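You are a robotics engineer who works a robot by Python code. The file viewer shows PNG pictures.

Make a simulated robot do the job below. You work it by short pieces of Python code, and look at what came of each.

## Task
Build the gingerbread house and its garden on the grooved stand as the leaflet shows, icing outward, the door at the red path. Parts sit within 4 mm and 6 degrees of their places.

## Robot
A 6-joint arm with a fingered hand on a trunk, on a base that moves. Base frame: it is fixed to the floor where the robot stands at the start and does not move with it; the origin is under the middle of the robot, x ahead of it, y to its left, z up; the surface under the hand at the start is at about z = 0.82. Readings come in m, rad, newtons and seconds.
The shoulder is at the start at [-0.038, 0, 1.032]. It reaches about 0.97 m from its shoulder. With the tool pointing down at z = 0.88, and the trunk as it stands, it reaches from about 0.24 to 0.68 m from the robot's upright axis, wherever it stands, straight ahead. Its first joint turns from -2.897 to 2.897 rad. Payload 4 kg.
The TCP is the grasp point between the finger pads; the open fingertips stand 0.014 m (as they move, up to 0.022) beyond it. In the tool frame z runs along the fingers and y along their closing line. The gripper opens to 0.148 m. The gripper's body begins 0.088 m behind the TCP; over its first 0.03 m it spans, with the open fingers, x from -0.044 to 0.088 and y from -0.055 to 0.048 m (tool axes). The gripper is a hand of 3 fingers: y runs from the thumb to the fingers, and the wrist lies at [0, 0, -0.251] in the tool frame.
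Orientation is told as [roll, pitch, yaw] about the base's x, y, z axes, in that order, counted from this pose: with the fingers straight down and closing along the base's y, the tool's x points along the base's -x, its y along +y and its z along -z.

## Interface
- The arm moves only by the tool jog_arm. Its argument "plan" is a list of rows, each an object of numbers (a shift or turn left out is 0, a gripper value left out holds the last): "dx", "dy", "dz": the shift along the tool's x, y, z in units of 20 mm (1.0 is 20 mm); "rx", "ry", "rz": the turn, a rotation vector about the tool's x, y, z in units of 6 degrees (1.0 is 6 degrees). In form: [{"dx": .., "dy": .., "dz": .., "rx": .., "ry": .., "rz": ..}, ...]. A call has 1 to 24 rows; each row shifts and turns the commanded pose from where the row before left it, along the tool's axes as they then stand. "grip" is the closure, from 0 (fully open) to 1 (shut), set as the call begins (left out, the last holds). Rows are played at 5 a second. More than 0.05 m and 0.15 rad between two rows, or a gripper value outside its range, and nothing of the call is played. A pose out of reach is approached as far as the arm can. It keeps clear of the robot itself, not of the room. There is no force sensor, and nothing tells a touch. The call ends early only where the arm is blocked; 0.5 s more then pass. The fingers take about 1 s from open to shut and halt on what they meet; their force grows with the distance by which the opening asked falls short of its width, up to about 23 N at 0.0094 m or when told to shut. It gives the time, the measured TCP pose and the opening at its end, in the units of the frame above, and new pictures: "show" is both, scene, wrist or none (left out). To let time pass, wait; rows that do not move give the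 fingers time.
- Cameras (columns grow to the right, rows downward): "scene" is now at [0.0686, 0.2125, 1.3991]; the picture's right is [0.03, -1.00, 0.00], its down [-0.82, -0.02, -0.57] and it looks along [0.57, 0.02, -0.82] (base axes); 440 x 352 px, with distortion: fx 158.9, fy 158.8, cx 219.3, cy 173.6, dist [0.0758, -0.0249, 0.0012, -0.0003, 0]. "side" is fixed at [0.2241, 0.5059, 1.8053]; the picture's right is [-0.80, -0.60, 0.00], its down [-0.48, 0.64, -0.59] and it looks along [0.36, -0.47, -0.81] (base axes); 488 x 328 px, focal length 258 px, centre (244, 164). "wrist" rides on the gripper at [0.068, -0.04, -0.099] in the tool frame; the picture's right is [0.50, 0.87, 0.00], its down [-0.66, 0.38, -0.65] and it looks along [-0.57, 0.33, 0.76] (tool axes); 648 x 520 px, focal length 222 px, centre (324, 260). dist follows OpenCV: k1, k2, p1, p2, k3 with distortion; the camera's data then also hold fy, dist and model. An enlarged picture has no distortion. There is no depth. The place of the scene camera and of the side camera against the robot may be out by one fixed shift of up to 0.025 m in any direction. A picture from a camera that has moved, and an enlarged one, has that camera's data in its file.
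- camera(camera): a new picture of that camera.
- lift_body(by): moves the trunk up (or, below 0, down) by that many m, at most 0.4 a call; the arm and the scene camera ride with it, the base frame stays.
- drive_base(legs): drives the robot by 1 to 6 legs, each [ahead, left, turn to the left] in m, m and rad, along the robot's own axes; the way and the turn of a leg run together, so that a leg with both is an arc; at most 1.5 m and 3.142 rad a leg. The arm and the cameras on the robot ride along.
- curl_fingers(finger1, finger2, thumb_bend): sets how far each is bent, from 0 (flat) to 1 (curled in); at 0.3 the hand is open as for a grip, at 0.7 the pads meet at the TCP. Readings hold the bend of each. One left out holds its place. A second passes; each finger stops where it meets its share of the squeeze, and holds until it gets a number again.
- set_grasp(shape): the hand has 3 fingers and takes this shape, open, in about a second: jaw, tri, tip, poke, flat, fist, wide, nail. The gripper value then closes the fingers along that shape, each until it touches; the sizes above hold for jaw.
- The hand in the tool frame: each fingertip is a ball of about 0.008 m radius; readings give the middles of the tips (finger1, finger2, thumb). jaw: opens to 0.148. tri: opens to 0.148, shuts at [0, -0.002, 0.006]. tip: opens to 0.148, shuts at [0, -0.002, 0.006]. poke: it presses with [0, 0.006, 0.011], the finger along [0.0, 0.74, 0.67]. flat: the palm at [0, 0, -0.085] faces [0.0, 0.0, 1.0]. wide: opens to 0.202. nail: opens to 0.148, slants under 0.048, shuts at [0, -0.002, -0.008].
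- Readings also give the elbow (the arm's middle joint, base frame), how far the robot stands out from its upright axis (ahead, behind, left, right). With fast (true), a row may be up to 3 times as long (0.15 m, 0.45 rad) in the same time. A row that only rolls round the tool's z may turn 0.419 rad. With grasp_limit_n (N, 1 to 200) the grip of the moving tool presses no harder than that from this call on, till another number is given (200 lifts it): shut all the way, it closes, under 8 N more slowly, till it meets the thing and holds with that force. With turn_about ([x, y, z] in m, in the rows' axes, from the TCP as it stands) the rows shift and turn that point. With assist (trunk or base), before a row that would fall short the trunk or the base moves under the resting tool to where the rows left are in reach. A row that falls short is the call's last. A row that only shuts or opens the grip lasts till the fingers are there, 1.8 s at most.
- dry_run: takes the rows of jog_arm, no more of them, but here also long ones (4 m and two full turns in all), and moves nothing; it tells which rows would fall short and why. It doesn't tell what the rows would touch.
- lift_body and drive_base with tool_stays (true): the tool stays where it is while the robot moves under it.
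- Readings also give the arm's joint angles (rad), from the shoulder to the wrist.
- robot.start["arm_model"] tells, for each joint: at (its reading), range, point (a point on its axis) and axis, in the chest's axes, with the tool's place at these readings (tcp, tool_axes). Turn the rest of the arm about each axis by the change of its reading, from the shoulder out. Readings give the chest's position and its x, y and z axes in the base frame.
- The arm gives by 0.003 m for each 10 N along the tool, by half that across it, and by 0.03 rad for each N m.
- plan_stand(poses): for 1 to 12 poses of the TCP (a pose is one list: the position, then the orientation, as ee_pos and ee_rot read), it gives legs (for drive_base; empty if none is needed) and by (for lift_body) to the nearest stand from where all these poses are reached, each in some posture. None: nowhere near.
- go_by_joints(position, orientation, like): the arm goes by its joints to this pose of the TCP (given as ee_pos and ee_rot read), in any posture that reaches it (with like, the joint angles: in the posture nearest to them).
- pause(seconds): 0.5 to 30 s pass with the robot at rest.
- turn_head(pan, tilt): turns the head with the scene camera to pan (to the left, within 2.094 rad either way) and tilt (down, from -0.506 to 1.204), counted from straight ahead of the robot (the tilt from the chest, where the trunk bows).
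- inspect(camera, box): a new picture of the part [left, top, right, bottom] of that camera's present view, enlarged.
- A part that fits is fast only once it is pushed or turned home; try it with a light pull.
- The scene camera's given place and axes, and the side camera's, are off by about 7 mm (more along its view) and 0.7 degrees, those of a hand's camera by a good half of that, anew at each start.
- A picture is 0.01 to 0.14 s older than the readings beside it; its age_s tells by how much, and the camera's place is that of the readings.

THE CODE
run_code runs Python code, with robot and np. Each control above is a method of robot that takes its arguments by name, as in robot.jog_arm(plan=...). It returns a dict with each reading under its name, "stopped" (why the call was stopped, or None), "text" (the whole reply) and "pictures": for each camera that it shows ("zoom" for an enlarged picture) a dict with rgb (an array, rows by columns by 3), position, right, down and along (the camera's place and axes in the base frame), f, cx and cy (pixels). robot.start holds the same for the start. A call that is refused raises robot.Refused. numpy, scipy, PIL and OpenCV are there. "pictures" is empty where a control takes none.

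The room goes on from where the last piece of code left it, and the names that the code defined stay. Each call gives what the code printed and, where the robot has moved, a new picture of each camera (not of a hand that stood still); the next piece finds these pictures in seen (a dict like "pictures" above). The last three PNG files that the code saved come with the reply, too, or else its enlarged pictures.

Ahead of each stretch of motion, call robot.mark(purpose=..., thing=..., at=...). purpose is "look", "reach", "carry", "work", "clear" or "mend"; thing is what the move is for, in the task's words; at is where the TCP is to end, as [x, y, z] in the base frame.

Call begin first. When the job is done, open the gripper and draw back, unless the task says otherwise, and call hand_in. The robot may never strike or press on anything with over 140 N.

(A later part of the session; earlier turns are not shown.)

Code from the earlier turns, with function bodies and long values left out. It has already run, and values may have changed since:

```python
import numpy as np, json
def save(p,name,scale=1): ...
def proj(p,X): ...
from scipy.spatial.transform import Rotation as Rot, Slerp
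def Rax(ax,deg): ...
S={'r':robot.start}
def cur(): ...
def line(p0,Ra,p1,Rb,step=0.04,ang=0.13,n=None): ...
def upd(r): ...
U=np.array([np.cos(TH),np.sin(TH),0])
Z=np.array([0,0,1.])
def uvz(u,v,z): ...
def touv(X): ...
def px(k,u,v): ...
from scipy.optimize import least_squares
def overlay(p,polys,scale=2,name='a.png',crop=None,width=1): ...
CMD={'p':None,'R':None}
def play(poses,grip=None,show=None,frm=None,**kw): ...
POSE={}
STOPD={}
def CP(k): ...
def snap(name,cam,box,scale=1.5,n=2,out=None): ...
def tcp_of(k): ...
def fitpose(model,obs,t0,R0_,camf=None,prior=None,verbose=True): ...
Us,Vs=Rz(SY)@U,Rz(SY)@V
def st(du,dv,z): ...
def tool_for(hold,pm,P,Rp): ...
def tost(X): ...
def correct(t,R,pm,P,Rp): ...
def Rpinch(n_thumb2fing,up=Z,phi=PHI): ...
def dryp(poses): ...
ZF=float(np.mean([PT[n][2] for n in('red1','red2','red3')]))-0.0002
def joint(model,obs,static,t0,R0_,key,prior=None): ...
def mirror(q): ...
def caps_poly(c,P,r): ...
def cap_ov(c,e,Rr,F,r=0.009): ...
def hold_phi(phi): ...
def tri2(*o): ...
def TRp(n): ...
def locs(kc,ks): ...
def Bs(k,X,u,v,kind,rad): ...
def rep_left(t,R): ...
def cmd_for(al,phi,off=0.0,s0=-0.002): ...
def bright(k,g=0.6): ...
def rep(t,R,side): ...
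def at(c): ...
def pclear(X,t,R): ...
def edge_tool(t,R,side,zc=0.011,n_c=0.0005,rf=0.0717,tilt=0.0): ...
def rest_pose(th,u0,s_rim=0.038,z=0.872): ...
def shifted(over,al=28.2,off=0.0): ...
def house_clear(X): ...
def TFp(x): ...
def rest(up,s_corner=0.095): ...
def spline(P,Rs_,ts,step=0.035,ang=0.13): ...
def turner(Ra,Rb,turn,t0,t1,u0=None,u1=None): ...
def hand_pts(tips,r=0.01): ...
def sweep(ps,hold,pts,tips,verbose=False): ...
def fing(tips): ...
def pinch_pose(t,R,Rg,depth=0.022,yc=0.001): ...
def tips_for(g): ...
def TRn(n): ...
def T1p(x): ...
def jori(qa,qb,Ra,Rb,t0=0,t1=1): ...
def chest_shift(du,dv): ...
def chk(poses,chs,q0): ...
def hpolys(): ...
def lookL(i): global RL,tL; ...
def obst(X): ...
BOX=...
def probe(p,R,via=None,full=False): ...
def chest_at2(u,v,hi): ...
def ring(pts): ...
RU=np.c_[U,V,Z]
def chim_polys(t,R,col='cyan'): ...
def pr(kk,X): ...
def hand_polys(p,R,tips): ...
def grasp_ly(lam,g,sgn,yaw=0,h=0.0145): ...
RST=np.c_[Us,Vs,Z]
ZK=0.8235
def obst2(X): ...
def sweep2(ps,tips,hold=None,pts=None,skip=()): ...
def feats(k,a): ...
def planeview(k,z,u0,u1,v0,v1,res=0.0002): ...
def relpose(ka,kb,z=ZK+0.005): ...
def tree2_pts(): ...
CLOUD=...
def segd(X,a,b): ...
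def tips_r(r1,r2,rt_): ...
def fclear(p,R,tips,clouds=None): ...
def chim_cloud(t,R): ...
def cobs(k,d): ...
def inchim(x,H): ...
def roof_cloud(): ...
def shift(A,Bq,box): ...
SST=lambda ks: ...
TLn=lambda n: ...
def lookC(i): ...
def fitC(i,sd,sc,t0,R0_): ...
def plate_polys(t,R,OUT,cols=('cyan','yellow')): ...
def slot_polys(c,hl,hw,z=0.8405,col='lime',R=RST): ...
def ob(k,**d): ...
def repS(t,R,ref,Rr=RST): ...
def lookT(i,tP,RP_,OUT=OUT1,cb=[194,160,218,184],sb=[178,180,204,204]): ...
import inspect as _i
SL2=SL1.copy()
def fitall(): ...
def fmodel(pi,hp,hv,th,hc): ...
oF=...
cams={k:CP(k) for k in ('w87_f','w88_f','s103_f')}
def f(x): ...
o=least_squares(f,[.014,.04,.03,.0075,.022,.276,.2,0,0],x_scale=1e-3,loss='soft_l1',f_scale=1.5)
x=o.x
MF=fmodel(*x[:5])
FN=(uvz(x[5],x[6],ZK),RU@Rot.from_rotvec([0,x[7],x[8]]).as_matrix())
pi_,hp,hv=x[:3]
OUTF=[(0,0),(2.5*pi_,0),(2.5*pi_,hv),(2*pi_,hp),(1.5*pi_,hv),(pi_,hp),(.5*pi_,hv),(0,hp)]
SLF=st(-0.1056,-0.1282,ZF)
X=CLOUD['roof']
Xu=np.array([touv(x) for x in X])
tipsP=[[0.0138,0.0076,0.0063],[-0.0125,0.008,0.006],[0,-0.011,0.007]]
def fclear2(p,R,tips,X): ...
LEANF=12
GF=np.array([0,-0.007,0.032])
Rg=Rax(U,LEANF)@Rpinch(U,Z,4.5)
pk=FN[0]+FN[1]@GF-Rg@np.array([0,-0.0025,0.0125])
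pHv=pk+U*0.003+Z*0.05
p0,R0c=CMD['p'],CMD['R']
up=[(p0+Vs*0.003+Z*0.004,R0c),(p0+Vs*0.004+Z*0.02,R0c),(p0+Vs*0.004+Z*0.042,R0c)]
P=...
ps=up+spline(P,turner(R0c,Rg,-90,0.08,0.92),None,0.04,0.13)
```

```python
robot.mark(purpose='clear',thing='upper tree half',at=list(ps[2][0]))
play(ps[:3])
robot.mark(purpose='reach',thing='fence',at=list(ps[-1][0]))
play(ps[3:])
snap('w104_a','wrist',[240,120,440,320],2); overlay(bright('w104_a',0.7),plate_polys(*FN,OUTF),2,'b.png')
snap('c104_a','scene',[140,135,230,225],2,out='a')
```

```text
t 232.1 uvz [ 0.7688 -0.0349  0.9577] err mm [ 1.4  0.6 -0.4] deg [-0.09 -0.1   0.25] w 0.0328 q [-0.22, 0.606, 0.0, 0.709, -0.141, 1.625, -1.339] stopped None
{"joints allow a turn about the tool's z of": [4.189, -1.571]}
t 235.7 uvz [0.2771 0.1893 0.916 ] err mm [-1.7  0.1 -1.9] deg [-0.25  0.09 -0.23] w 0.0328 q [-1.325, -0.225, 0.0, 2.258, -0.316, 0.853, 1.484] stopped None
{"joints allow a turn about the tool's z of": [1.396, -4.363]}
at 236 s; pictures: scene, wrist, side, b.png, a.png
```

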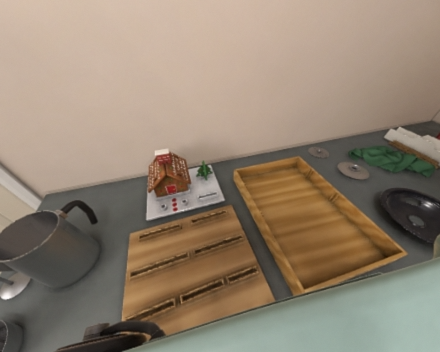

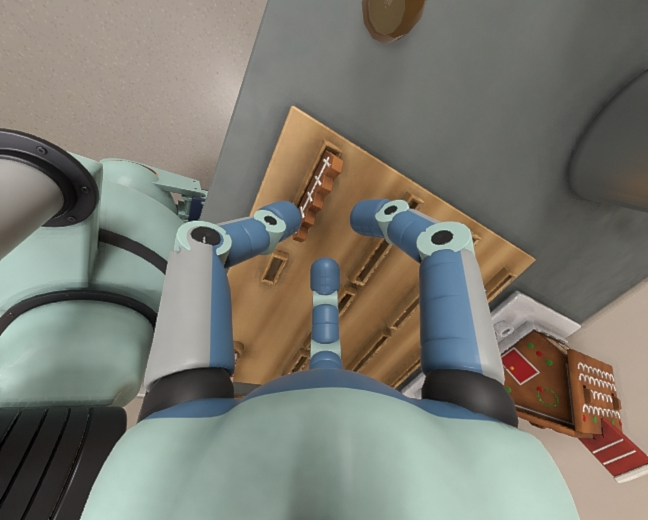

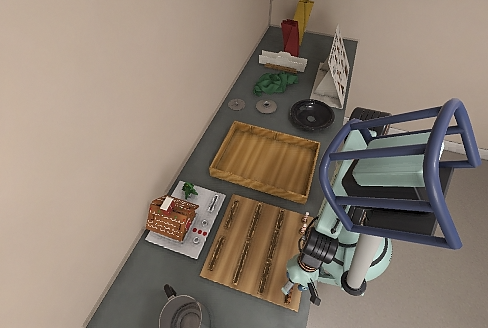

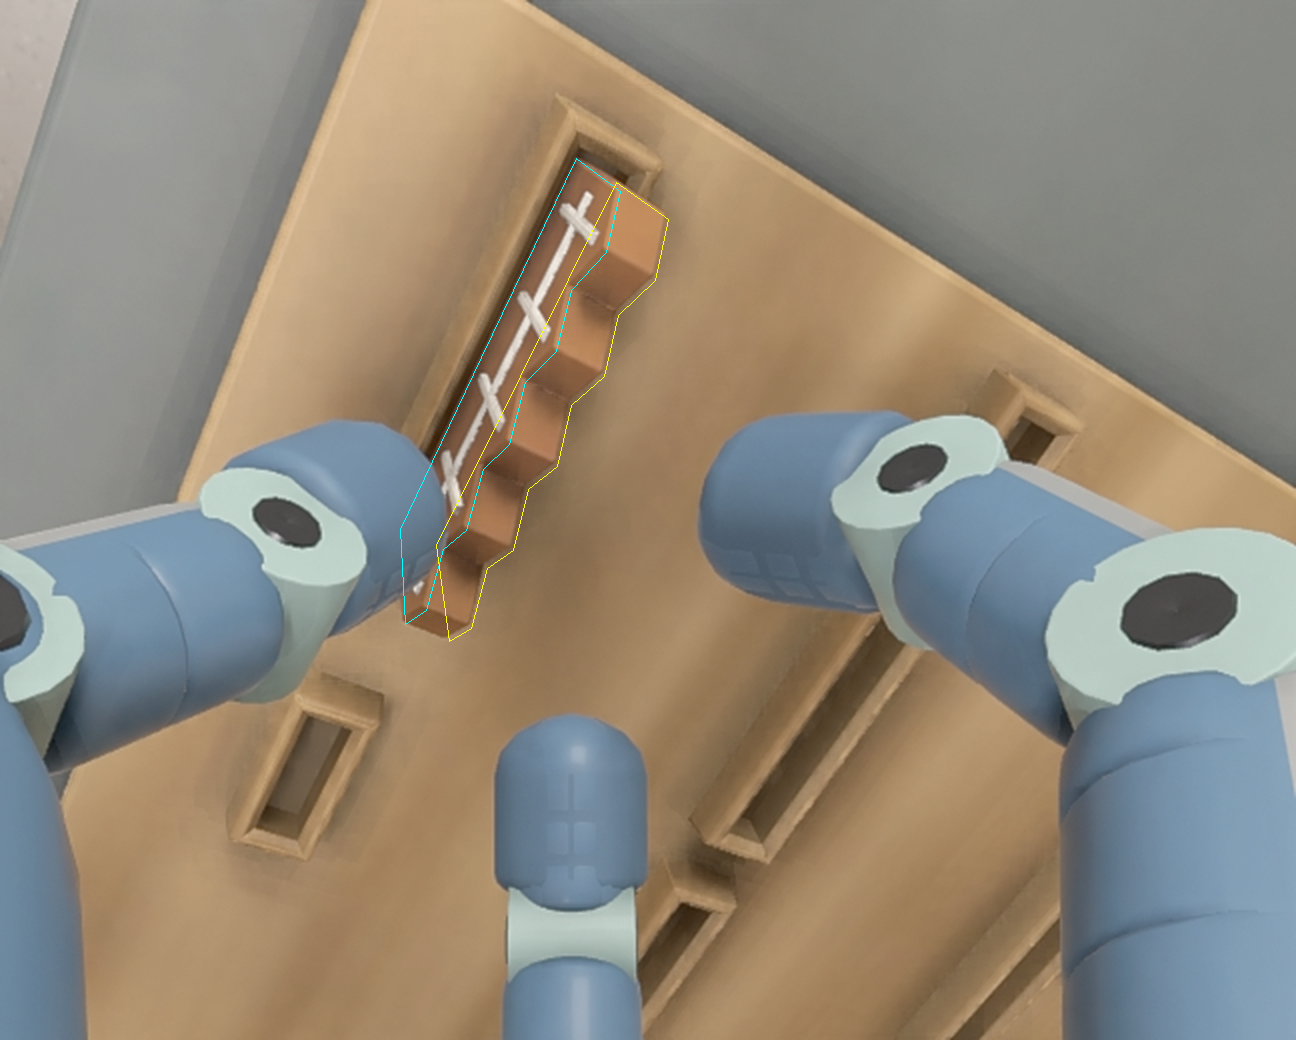

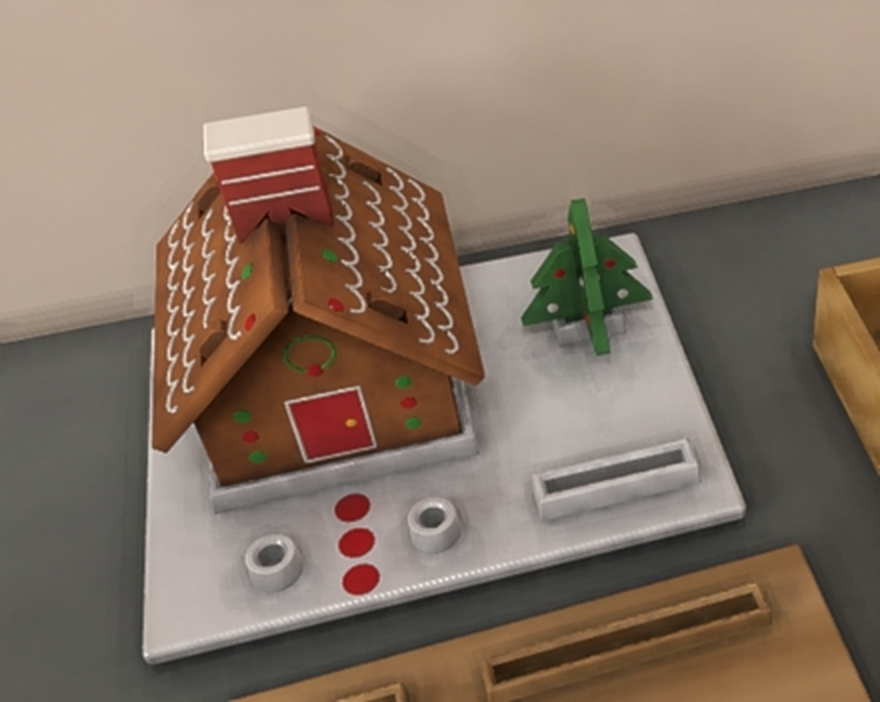

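```python
pA=pk+U*0.0035+Z*0.014; pB=pk+U*0.0026+Z*0.001
robot.mark(purpose='reach',thing='fence',at=list(pB))
p0=CMD['p']
ps=[(p0+(pA-p0)*s,Rg) for s in (0.25,0.5,0.75,1.0)]+[(pA+(pB-pA)*s,Rg) for s in (0.55,0.9,1.0)]
play(ps)
snap('w105_a','wrist',[250,140,420,310],2); overlay(bright('w105_a',0.7),plate_polys(*FN,OUTF),2,'b.png')
p,Rt=cur(); print('grip point in tool',(Rt.T@(FN[0]+FN[1]@GF-p)*1000).round(1))
```

```text
t 237.3 uvz [0.2788 0.1902 0.8678] err mm [ 0.5  0.9 -1.1] deg [-0.25  0.09 -0.23] w 0.0328 q [-1.285, -0.157, 0.0, 2.347, -0.354, 0.693, 1.51] stopped None
{"joints allow a turn about the tool's z of": [1.396, -4.538]}
grip point in tool [-0.8 -5.5 12. ]
at 237 s; pictures: scene, wrist, side, b.png
```

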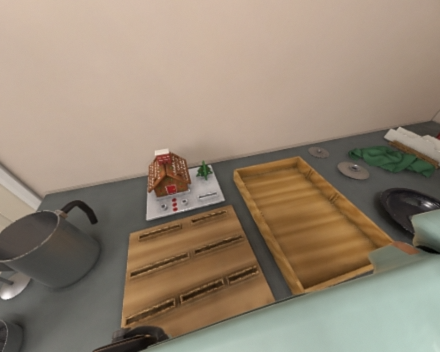

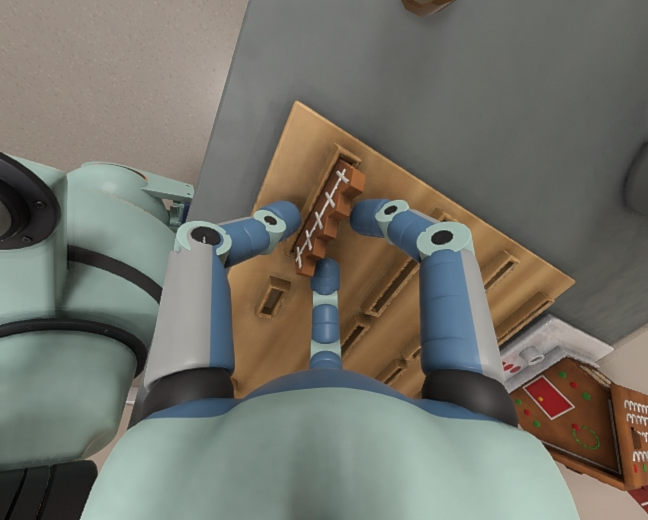

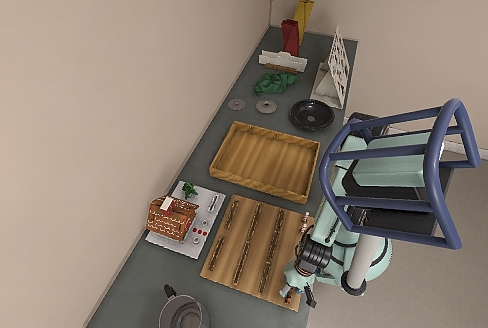

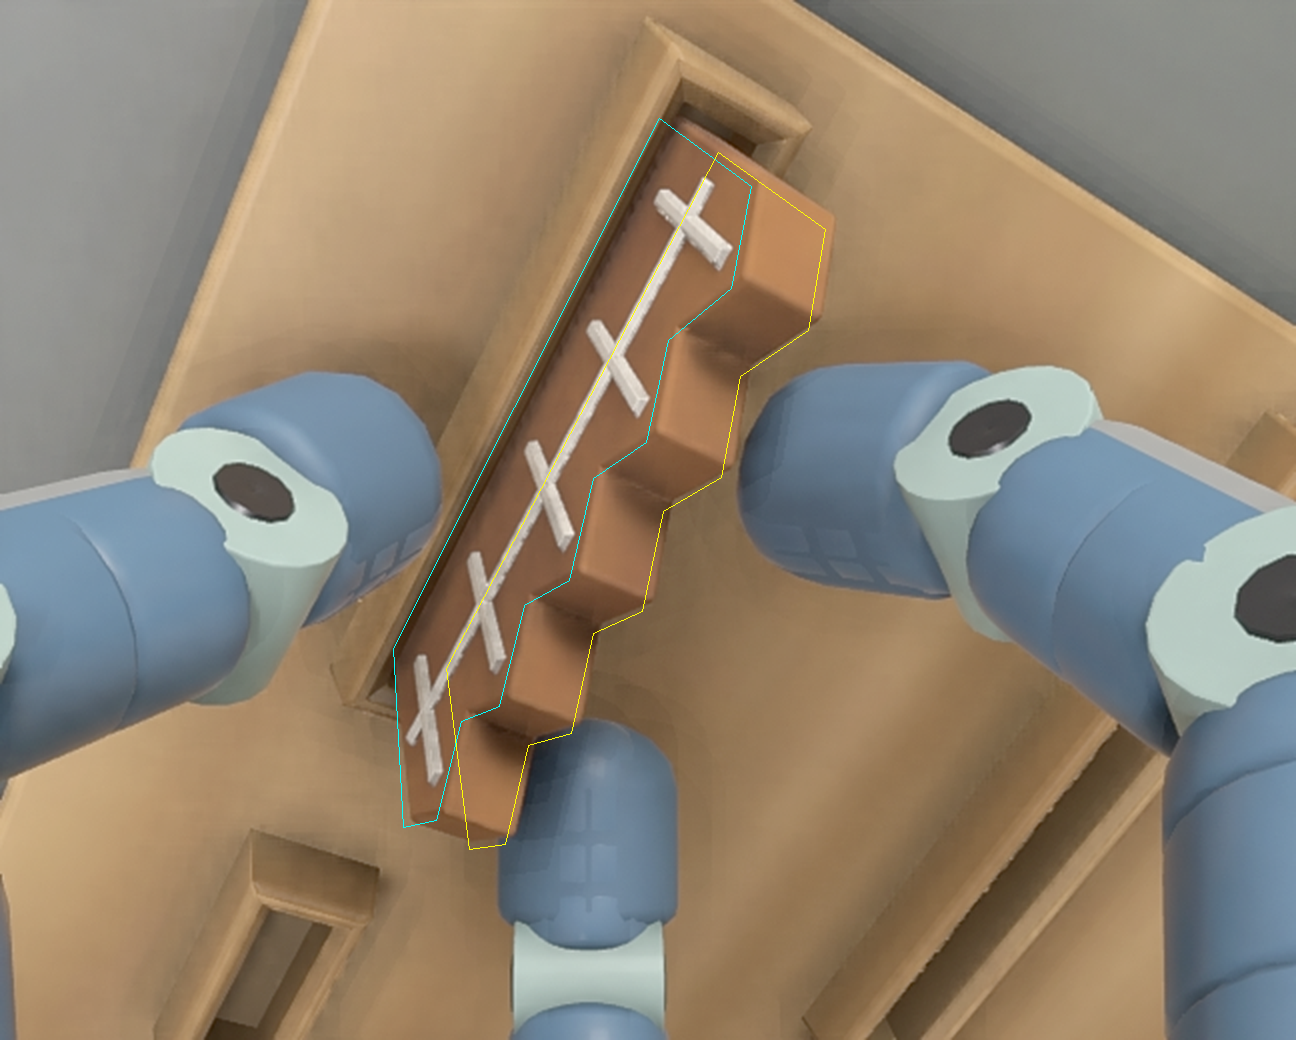

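```python
r=upd(robot.curl_fingers(finger1=0.662,finger2=0.662,thumb_bend=0.77))
print(r['bend'],r['fingertips'],r['gripper_width'])
snap('w106_a','wrist',[250,140,420,310],2); save(bright('w106_a',0.7),'b.png',2)
snap('c106_f','scene',[192,184,224,206],2.5,n=3); snap('s106_f','side',[200,190,226,216],2.5,n=3)
STOPD[('side',POSE['s106_f']['stop'])]=STOPD[('side',POSE['s81_b']['stop'])]; STOPD[('scene',POSE['c106_f']['stop'])]=STOPD[('scene',POSE['c91_a']['stop'])]
def rect(c,hl,hw,z,col): return ([np.r_[(c+Us*a*hw+Vs*b*hl)[:2],z] for a,b in ((1,1),(1,-1),(-1,-1),(-1,1),(1,1))],col)
pl=[rect(SLF,0.0375,0.0062,0.8405,'cyan'),rect(SLF,0.0405,0.009,0.8405,'yellow')]
overlay(bright('c106_f',0.9),pl,2.5,'a.png'); overlay(bright('s106_f',0.9),pl,2.5,'c.png')
```

```text
[0.65, 0.65, 0.68] [[0.014, 0.0097, 0.0055], [-0.0138, 0.0083, 0.0071], [0.0001, -0.0104, 0.0058]] 0.0093
at 239 s; pictures: scene, wrist, side, b.png, a.png, c.png
```

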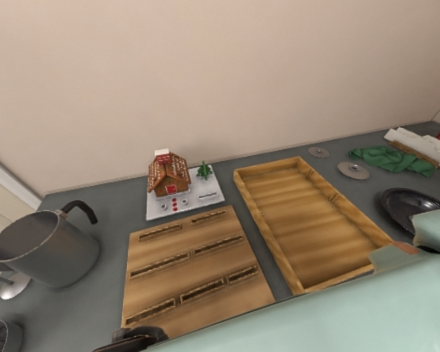

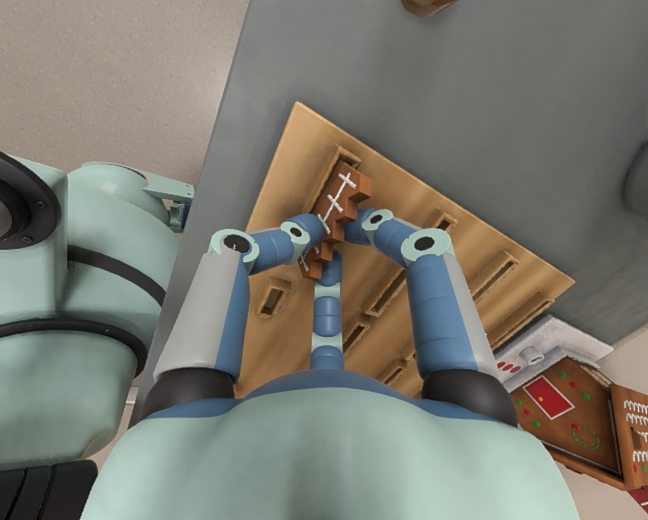

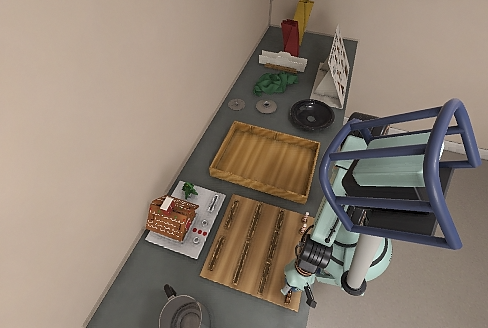

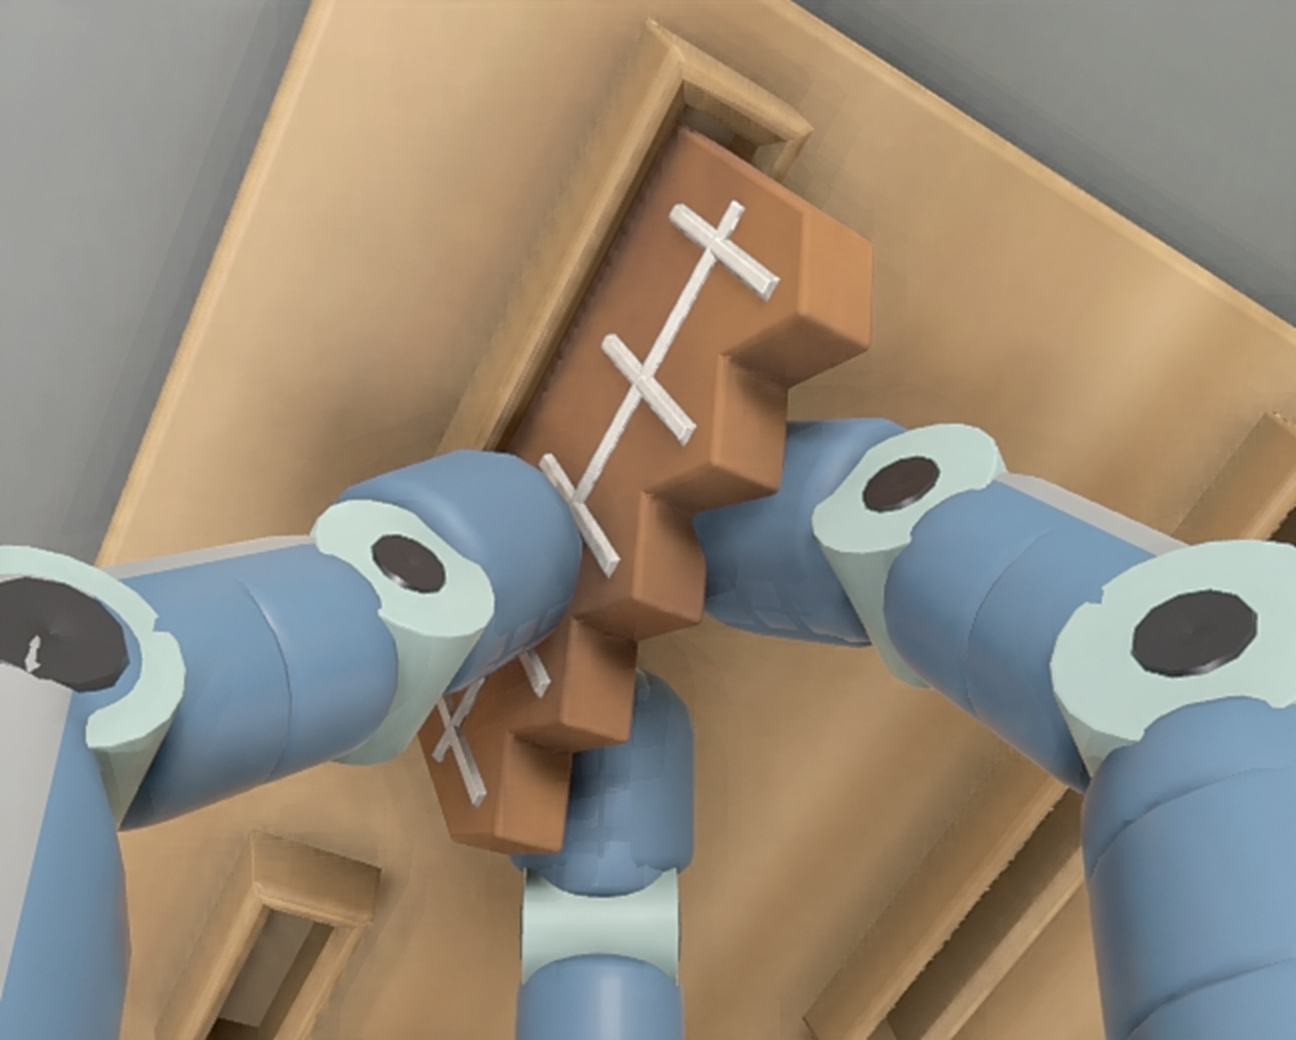

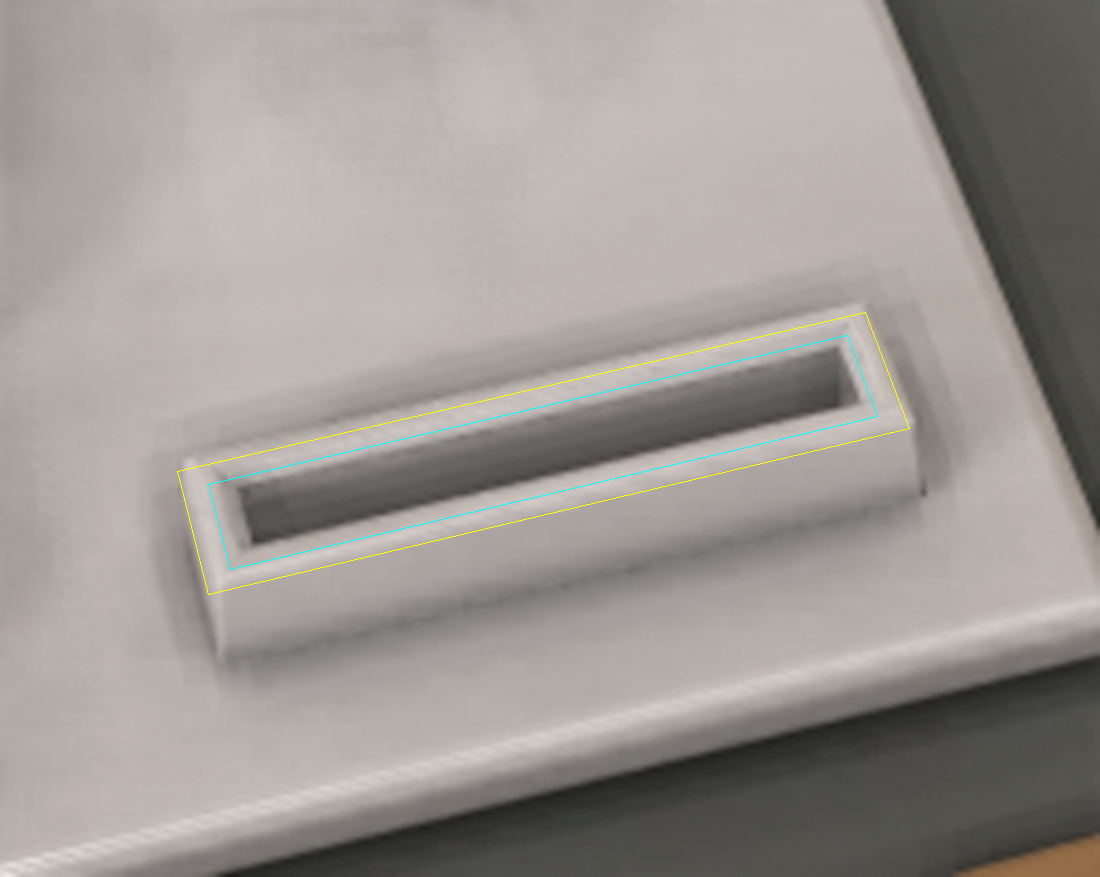

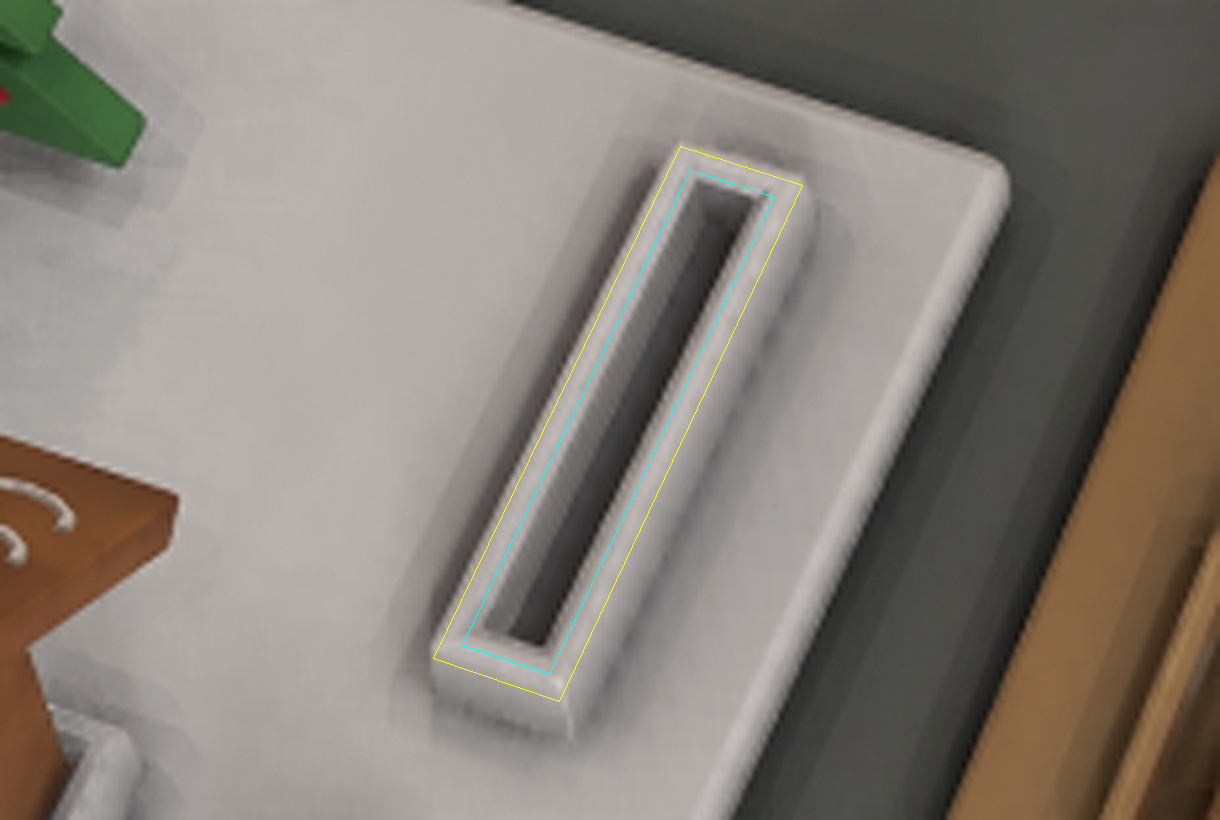

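```python
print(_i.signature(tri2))
cs=[((237,488),(483,628)),((252,546),(545,648)),((838,346),(700,180)),((860,402),(757,198))]
Q=[]
for a,b in cs:
    ca,cb=CP('c106_f'),CP('s106_f')
    o=least_squares(lambda X:np.r_[proj(ca,X)[0]-px('c106_f',*a),proj(cb,X)[0]-px('s106_f',*b)],SLF+Z*0.012,x_scale=1e-3); Q.append(o.x); print((tost(o.x)*1000).round(1),o.fun.round(1))
cF=np.mean(Q,0); print((tost(cF)*1000).round(1))
SLF=st(-0.1054,-0.1287,ZF)
o=ob('w106_a',P5F=(797,314),P5B=(868,346),V5F=(803,207),V5B=(871,242),V4F=(723,356),V4B=(787,389),P4F=(712,461),P4B=(778,493),V3F=(644,494),P3F=(633,598),P3B=(701,621),V2F=(570,617),V2B=(637,640),P2F=(561,723),P2B=(629,741),V1F=(510,732),P1F=(496,839),P1B=(562,851),C5F=(716,240),C4F=(642,379),C1F=(452,731))
t,R=fitpose(MF,o,*FN); print(touv(t),touv(np.degrees(Rot.from_matrix(R@RU.T).as_rotvec())))
p,Rt=tcp_of('w106_a'); HF=(Rt.T@(t-p),Rt.T@R); print((Rt.T@(t+R@GF-p)*1000).round(1))
```

```text
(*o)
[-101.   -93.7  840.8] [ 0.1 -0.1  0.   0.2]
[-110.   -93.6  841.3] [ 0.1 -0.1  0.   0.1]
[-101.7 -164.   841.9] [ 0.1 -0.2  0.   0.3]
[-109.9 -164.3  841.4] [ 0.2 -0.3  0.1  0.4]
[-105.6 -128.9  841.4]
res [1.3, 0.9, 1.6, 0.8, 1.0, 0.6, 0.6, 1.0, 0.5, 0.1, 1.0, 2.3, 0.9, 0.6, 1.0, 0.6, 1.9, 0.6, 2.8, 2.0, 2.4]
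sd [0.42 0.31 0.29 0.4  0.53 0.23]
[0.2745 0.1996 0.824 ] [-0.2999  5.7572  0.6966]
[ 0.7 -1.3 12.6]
at 239 s; pictures: none, as the robot has not moved
```

```python
SLF=st(-0.1056,-0.1288,ZF)
HF=(np.array([0.0007,-0.0015,0.0126])-(Rg.T@RU)@GF,Rg.T@RU)
pH,RH=tool_for(HF,[0,0,0],SLF+Z*0.028,RST)
p0,R0c=CMD['p'],CMD['R']
up=[(p0+Z*0.006-U*0.002,R0c),(p0+Z*0.016-U*0.0028,R0c),(p0+Z*0.032-U*0.0028,R0c)]
P=[up[-1][0],uvz(0.295,0.175,0.92),uvz(0.40,0.09,0.932),uvz(0.55,-0.01,0.925),uvz(0.63,-0.034,0.91),pH]
ps=up+spline(P,turner(R0c,RH,0,0.1,0.9),None,0.038,0.13)
pts=[[x,y*s,z] for x in(-.004,.004) for s in (1,-1) for y,z in OUTF]
d=dryp(ps); print(len(ps),d[:200]); sw=sweep2(ps[3:],S['r']['fingertips'],HF,pts,skip=('fence',)); print(sw)
if 'every row' in d and min(sw.values())>8:
    robot.mark(purpose='carry',thing='fence',at=list(pH))
    play(ps)
    p,Rt=cur(); tP=p+Rt@HF[0]; RP_=Rt@HF[1]
    lookT(107,tP,RP_,OUTF,cb=[190,174,224,204],sb=[198,186,228,216])
```

```text
16 every row is in reach

{'house': 22.6, 'low': 31.6, 'rim1': 45.0}
t 242.3 uvz [ 0.6529 -0.0372  0.8974] err mm [-0.1  0.6 -1.9] deg [-0.14  0.14  0.16] w 0.0082 q [-0.105, 0.161, 0.0, 1.649, 0.204, 1.019, 0.017] stopped None
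{"joints allow a turn about the tool's z of": [2.967, -2.967]}
at 242 s; pictures: scene, wrist, side, a.png, b.png, c.png
```

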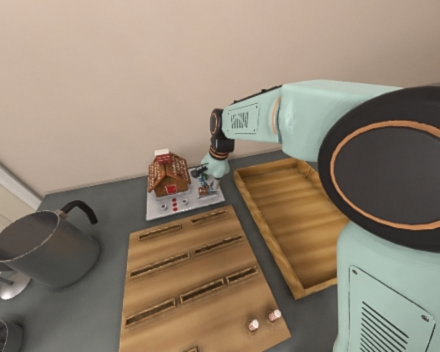

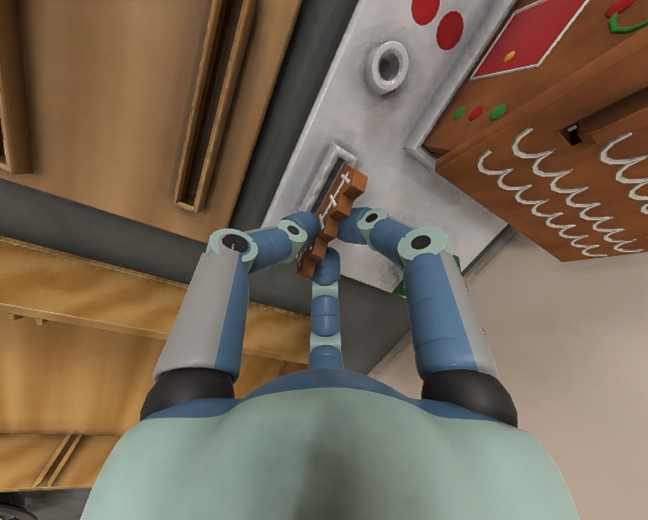

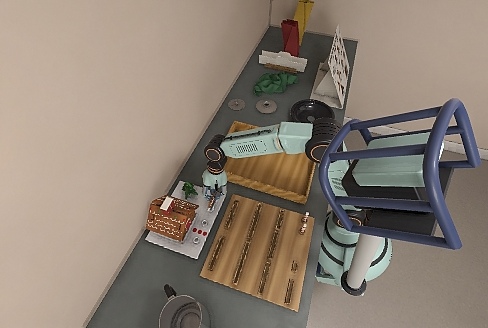

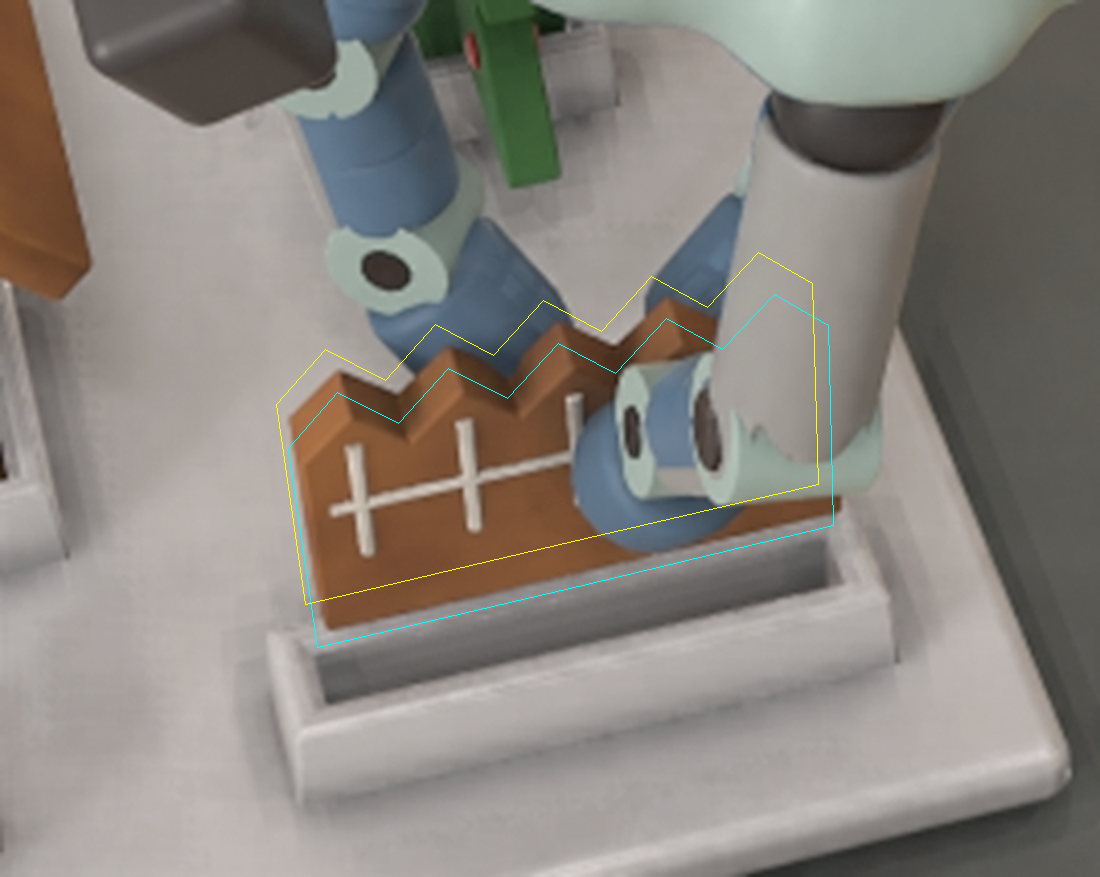

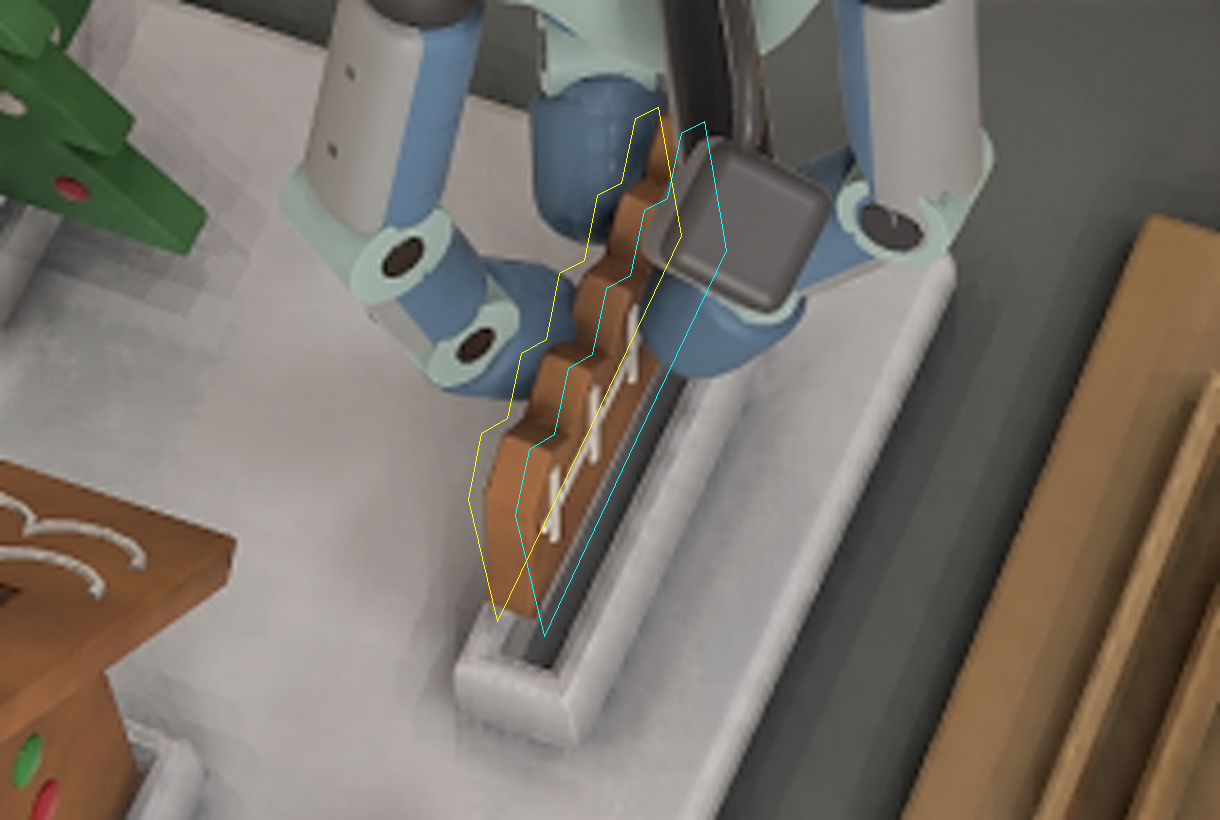

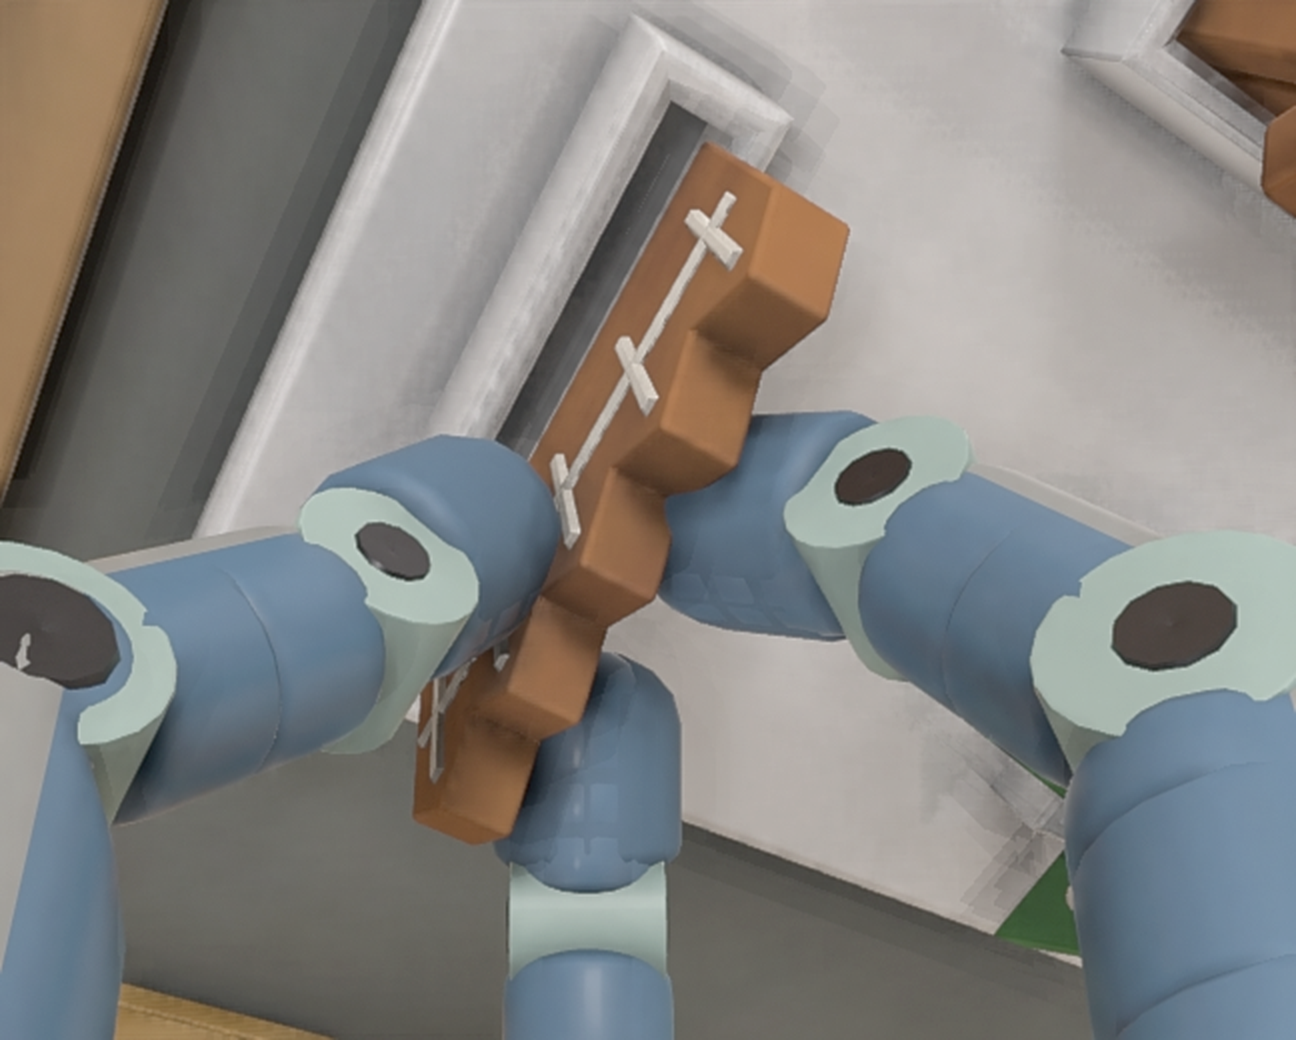

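```python
FC=[st(-0.1056+a*0.0043,-0.1288+b*0.0352,0.8413) for a,b in ((1,1),(-1,1),(1,-1),(-1,-1))]
owF=dict(P5F=(748,276),P5B=(826,320),V5F=(773,183),V5B=(849,229),V4F=(693,331),V4B=(760,370),P4F=(660,426),P4B=(735,466),V3F=(614,468),P3F=(580,565),P3B=(657,596),V2F=(541,596),V2B=(605,627),P2F=(505,698),P2B=(580,722),P1F=(440,811),P1B=(511,834),C5F=(712,235),C4F=(634,370),b5F=(707,142))
oc=ob('c107_b',P5B=(340,372),P4B=(450,347),P3B=(561,323),P2B=(668,298),V5B=(291,420),V5F=(303,466),b5F=(328,629),b0F=(841,511),C5F=(360,505),C4F=(469,479))
os_=ob('s107_b',b5F=(530,618),P5B=(506,433),P5F=(552,449),V5B=(485,494),P4B=(543,353),P4F=(589,368),C5F=(555,505),C4F=(594,424))
stat=[('w107_a',FC[1],672,100)]
t,R=joint(MF,oc+os_+ob('w107_a',**owF),stat,tP,RP_,('wrist',POSE['w107_a']['stop'])); repS(t,R,SLF)
overlay(bright('c107_b',0.8),plate_polys(t,R,OUTF),2.5,'a.png')
overlay(bright('w107_a',0.7),plate_polys(t,R,OUTF)+[([FC[0],FC[1],FC[3],FC[2],FC[0]],'red')],2,'b.png')
```

```text
res [1.5 1.4 1.5 1.2 1.3 0.5 0.8 0.6 2.2 2.1 1.8 0.7 1.8 1.5 1.1 2.2 1.5 1.8 0.5 0.7 2.  0.9 1.2 1.6 0.6 0.3 0.9 0.8 2.8 0.4 1.7 4.3 0.8 2.7 0.9 3.2 1.7
 1.4 2.3] stop [ 0.7 -1.1  0.2  0.3  0.8 -0.1]
off mm [ 2.5 -1.5 25.9] rot [-0.99 -7.47 -0.58]
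at 242 s; pictures: a.png, b.png
```

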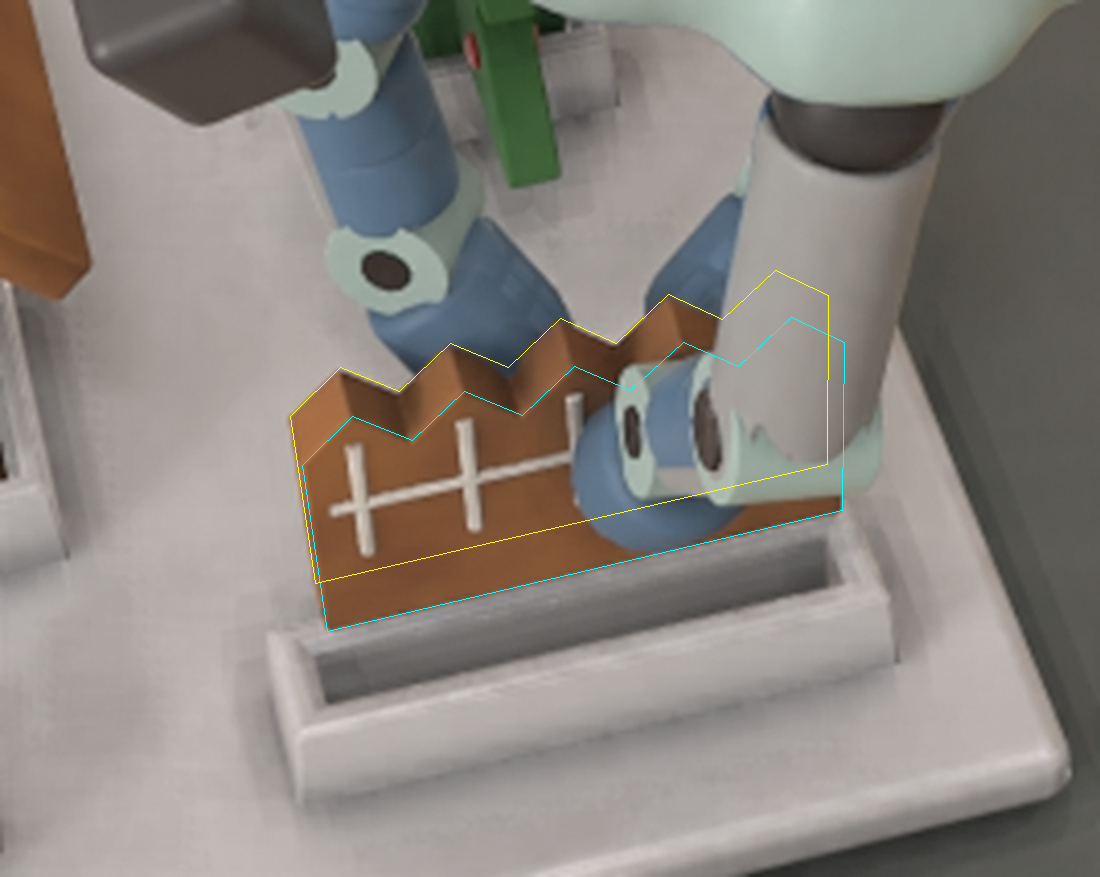

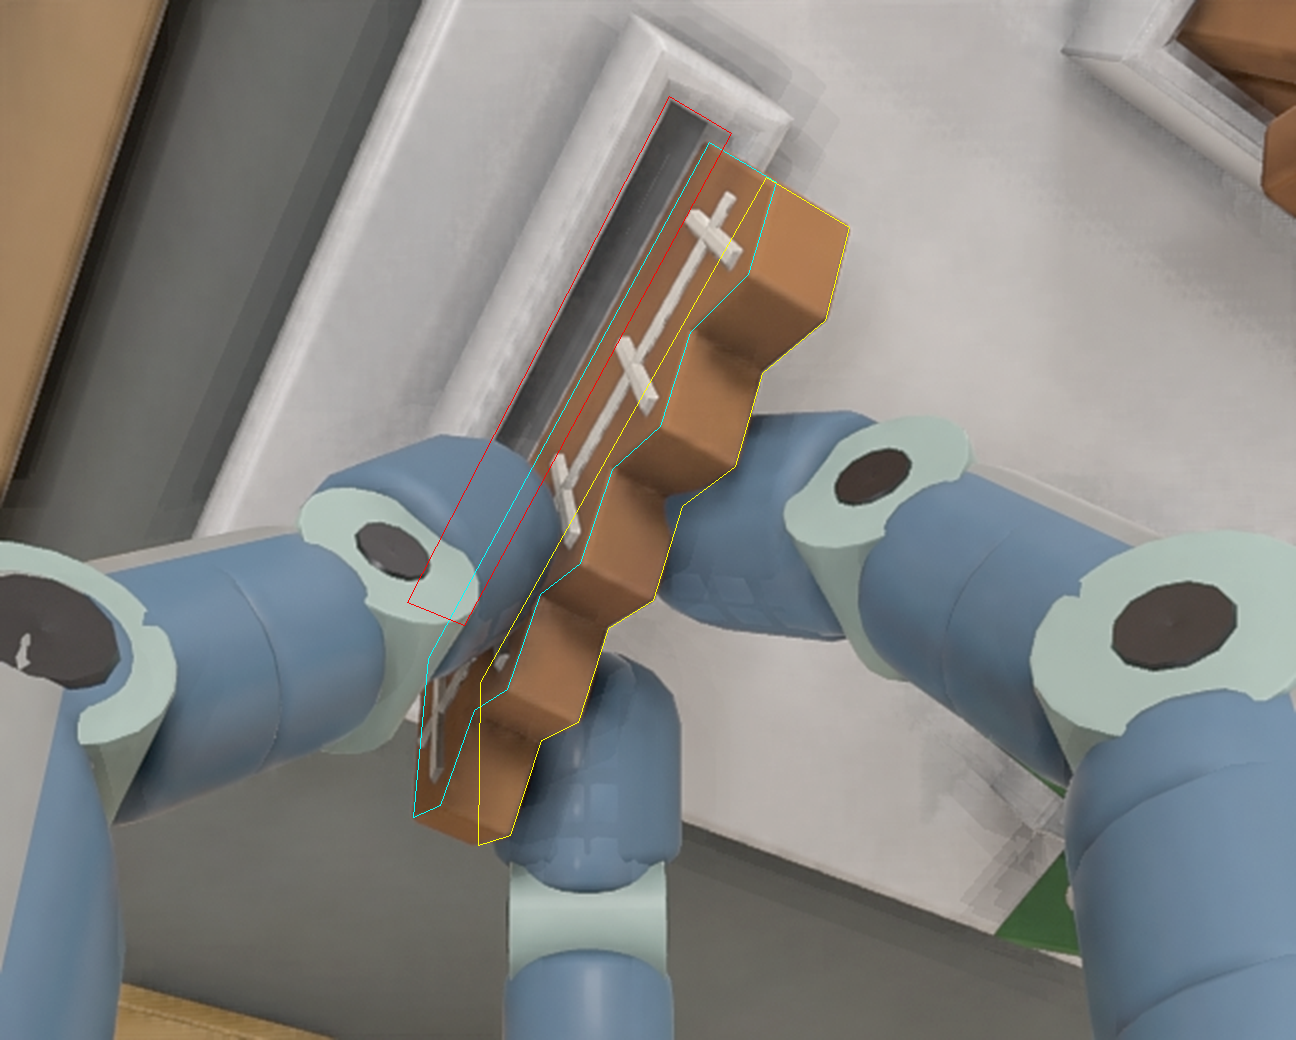

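```python
pN,RN=correct(t,R,[0,0,0],SLF+Z*0.0178,RST)
p,Rt=cur(); HFc=(Rt.T@(t-p),Rt.T@R)
pE,RE=correct(t,R,[0,0,0],SLF,RST); print(fclear2(pE,RE,tipsP,X),fclear2(pE+Us*0.003,RE,tips_for(0.78),X))
robot.mark(purpose='carry',thing='fence',at=list(pN))
ps=line(CMD['p'],CMD['R'],pN,RN,n=3); ps.append(ps[-1])
play(ps)
p,Rt=cur(); tP=p+Rt@HFc[0]; RP_=Rt@HFc[1]; repS(tP,RP_,SLF)
lookT(108,tP,RP_,OUTF,cb=[190,174,224,204],sb=[198,186,228,216])
```

```text
[20.7, 73.4, 67.5] [15.5, 80.6, 73.0]
t 243.4 uvz [ 0.6562 -0.037   0.8891] err mm [-0.4  0.1 -1.9] deg [ 0.03 -0.06  0.16] w 0.0082 q [-0.087, 0.257, 0.0, 1.525, 0.229, 1.178, 0.014] stopped None
{"joints allow a turn about the tool's z of": [2.967, -2.967]}
off mm [ 0.1 -0.3 17.8] rot [ 0.15 -0.2  -0.02]
at 243 s; pictures: scene, wrist, side, a.png, b.png, c.png
```

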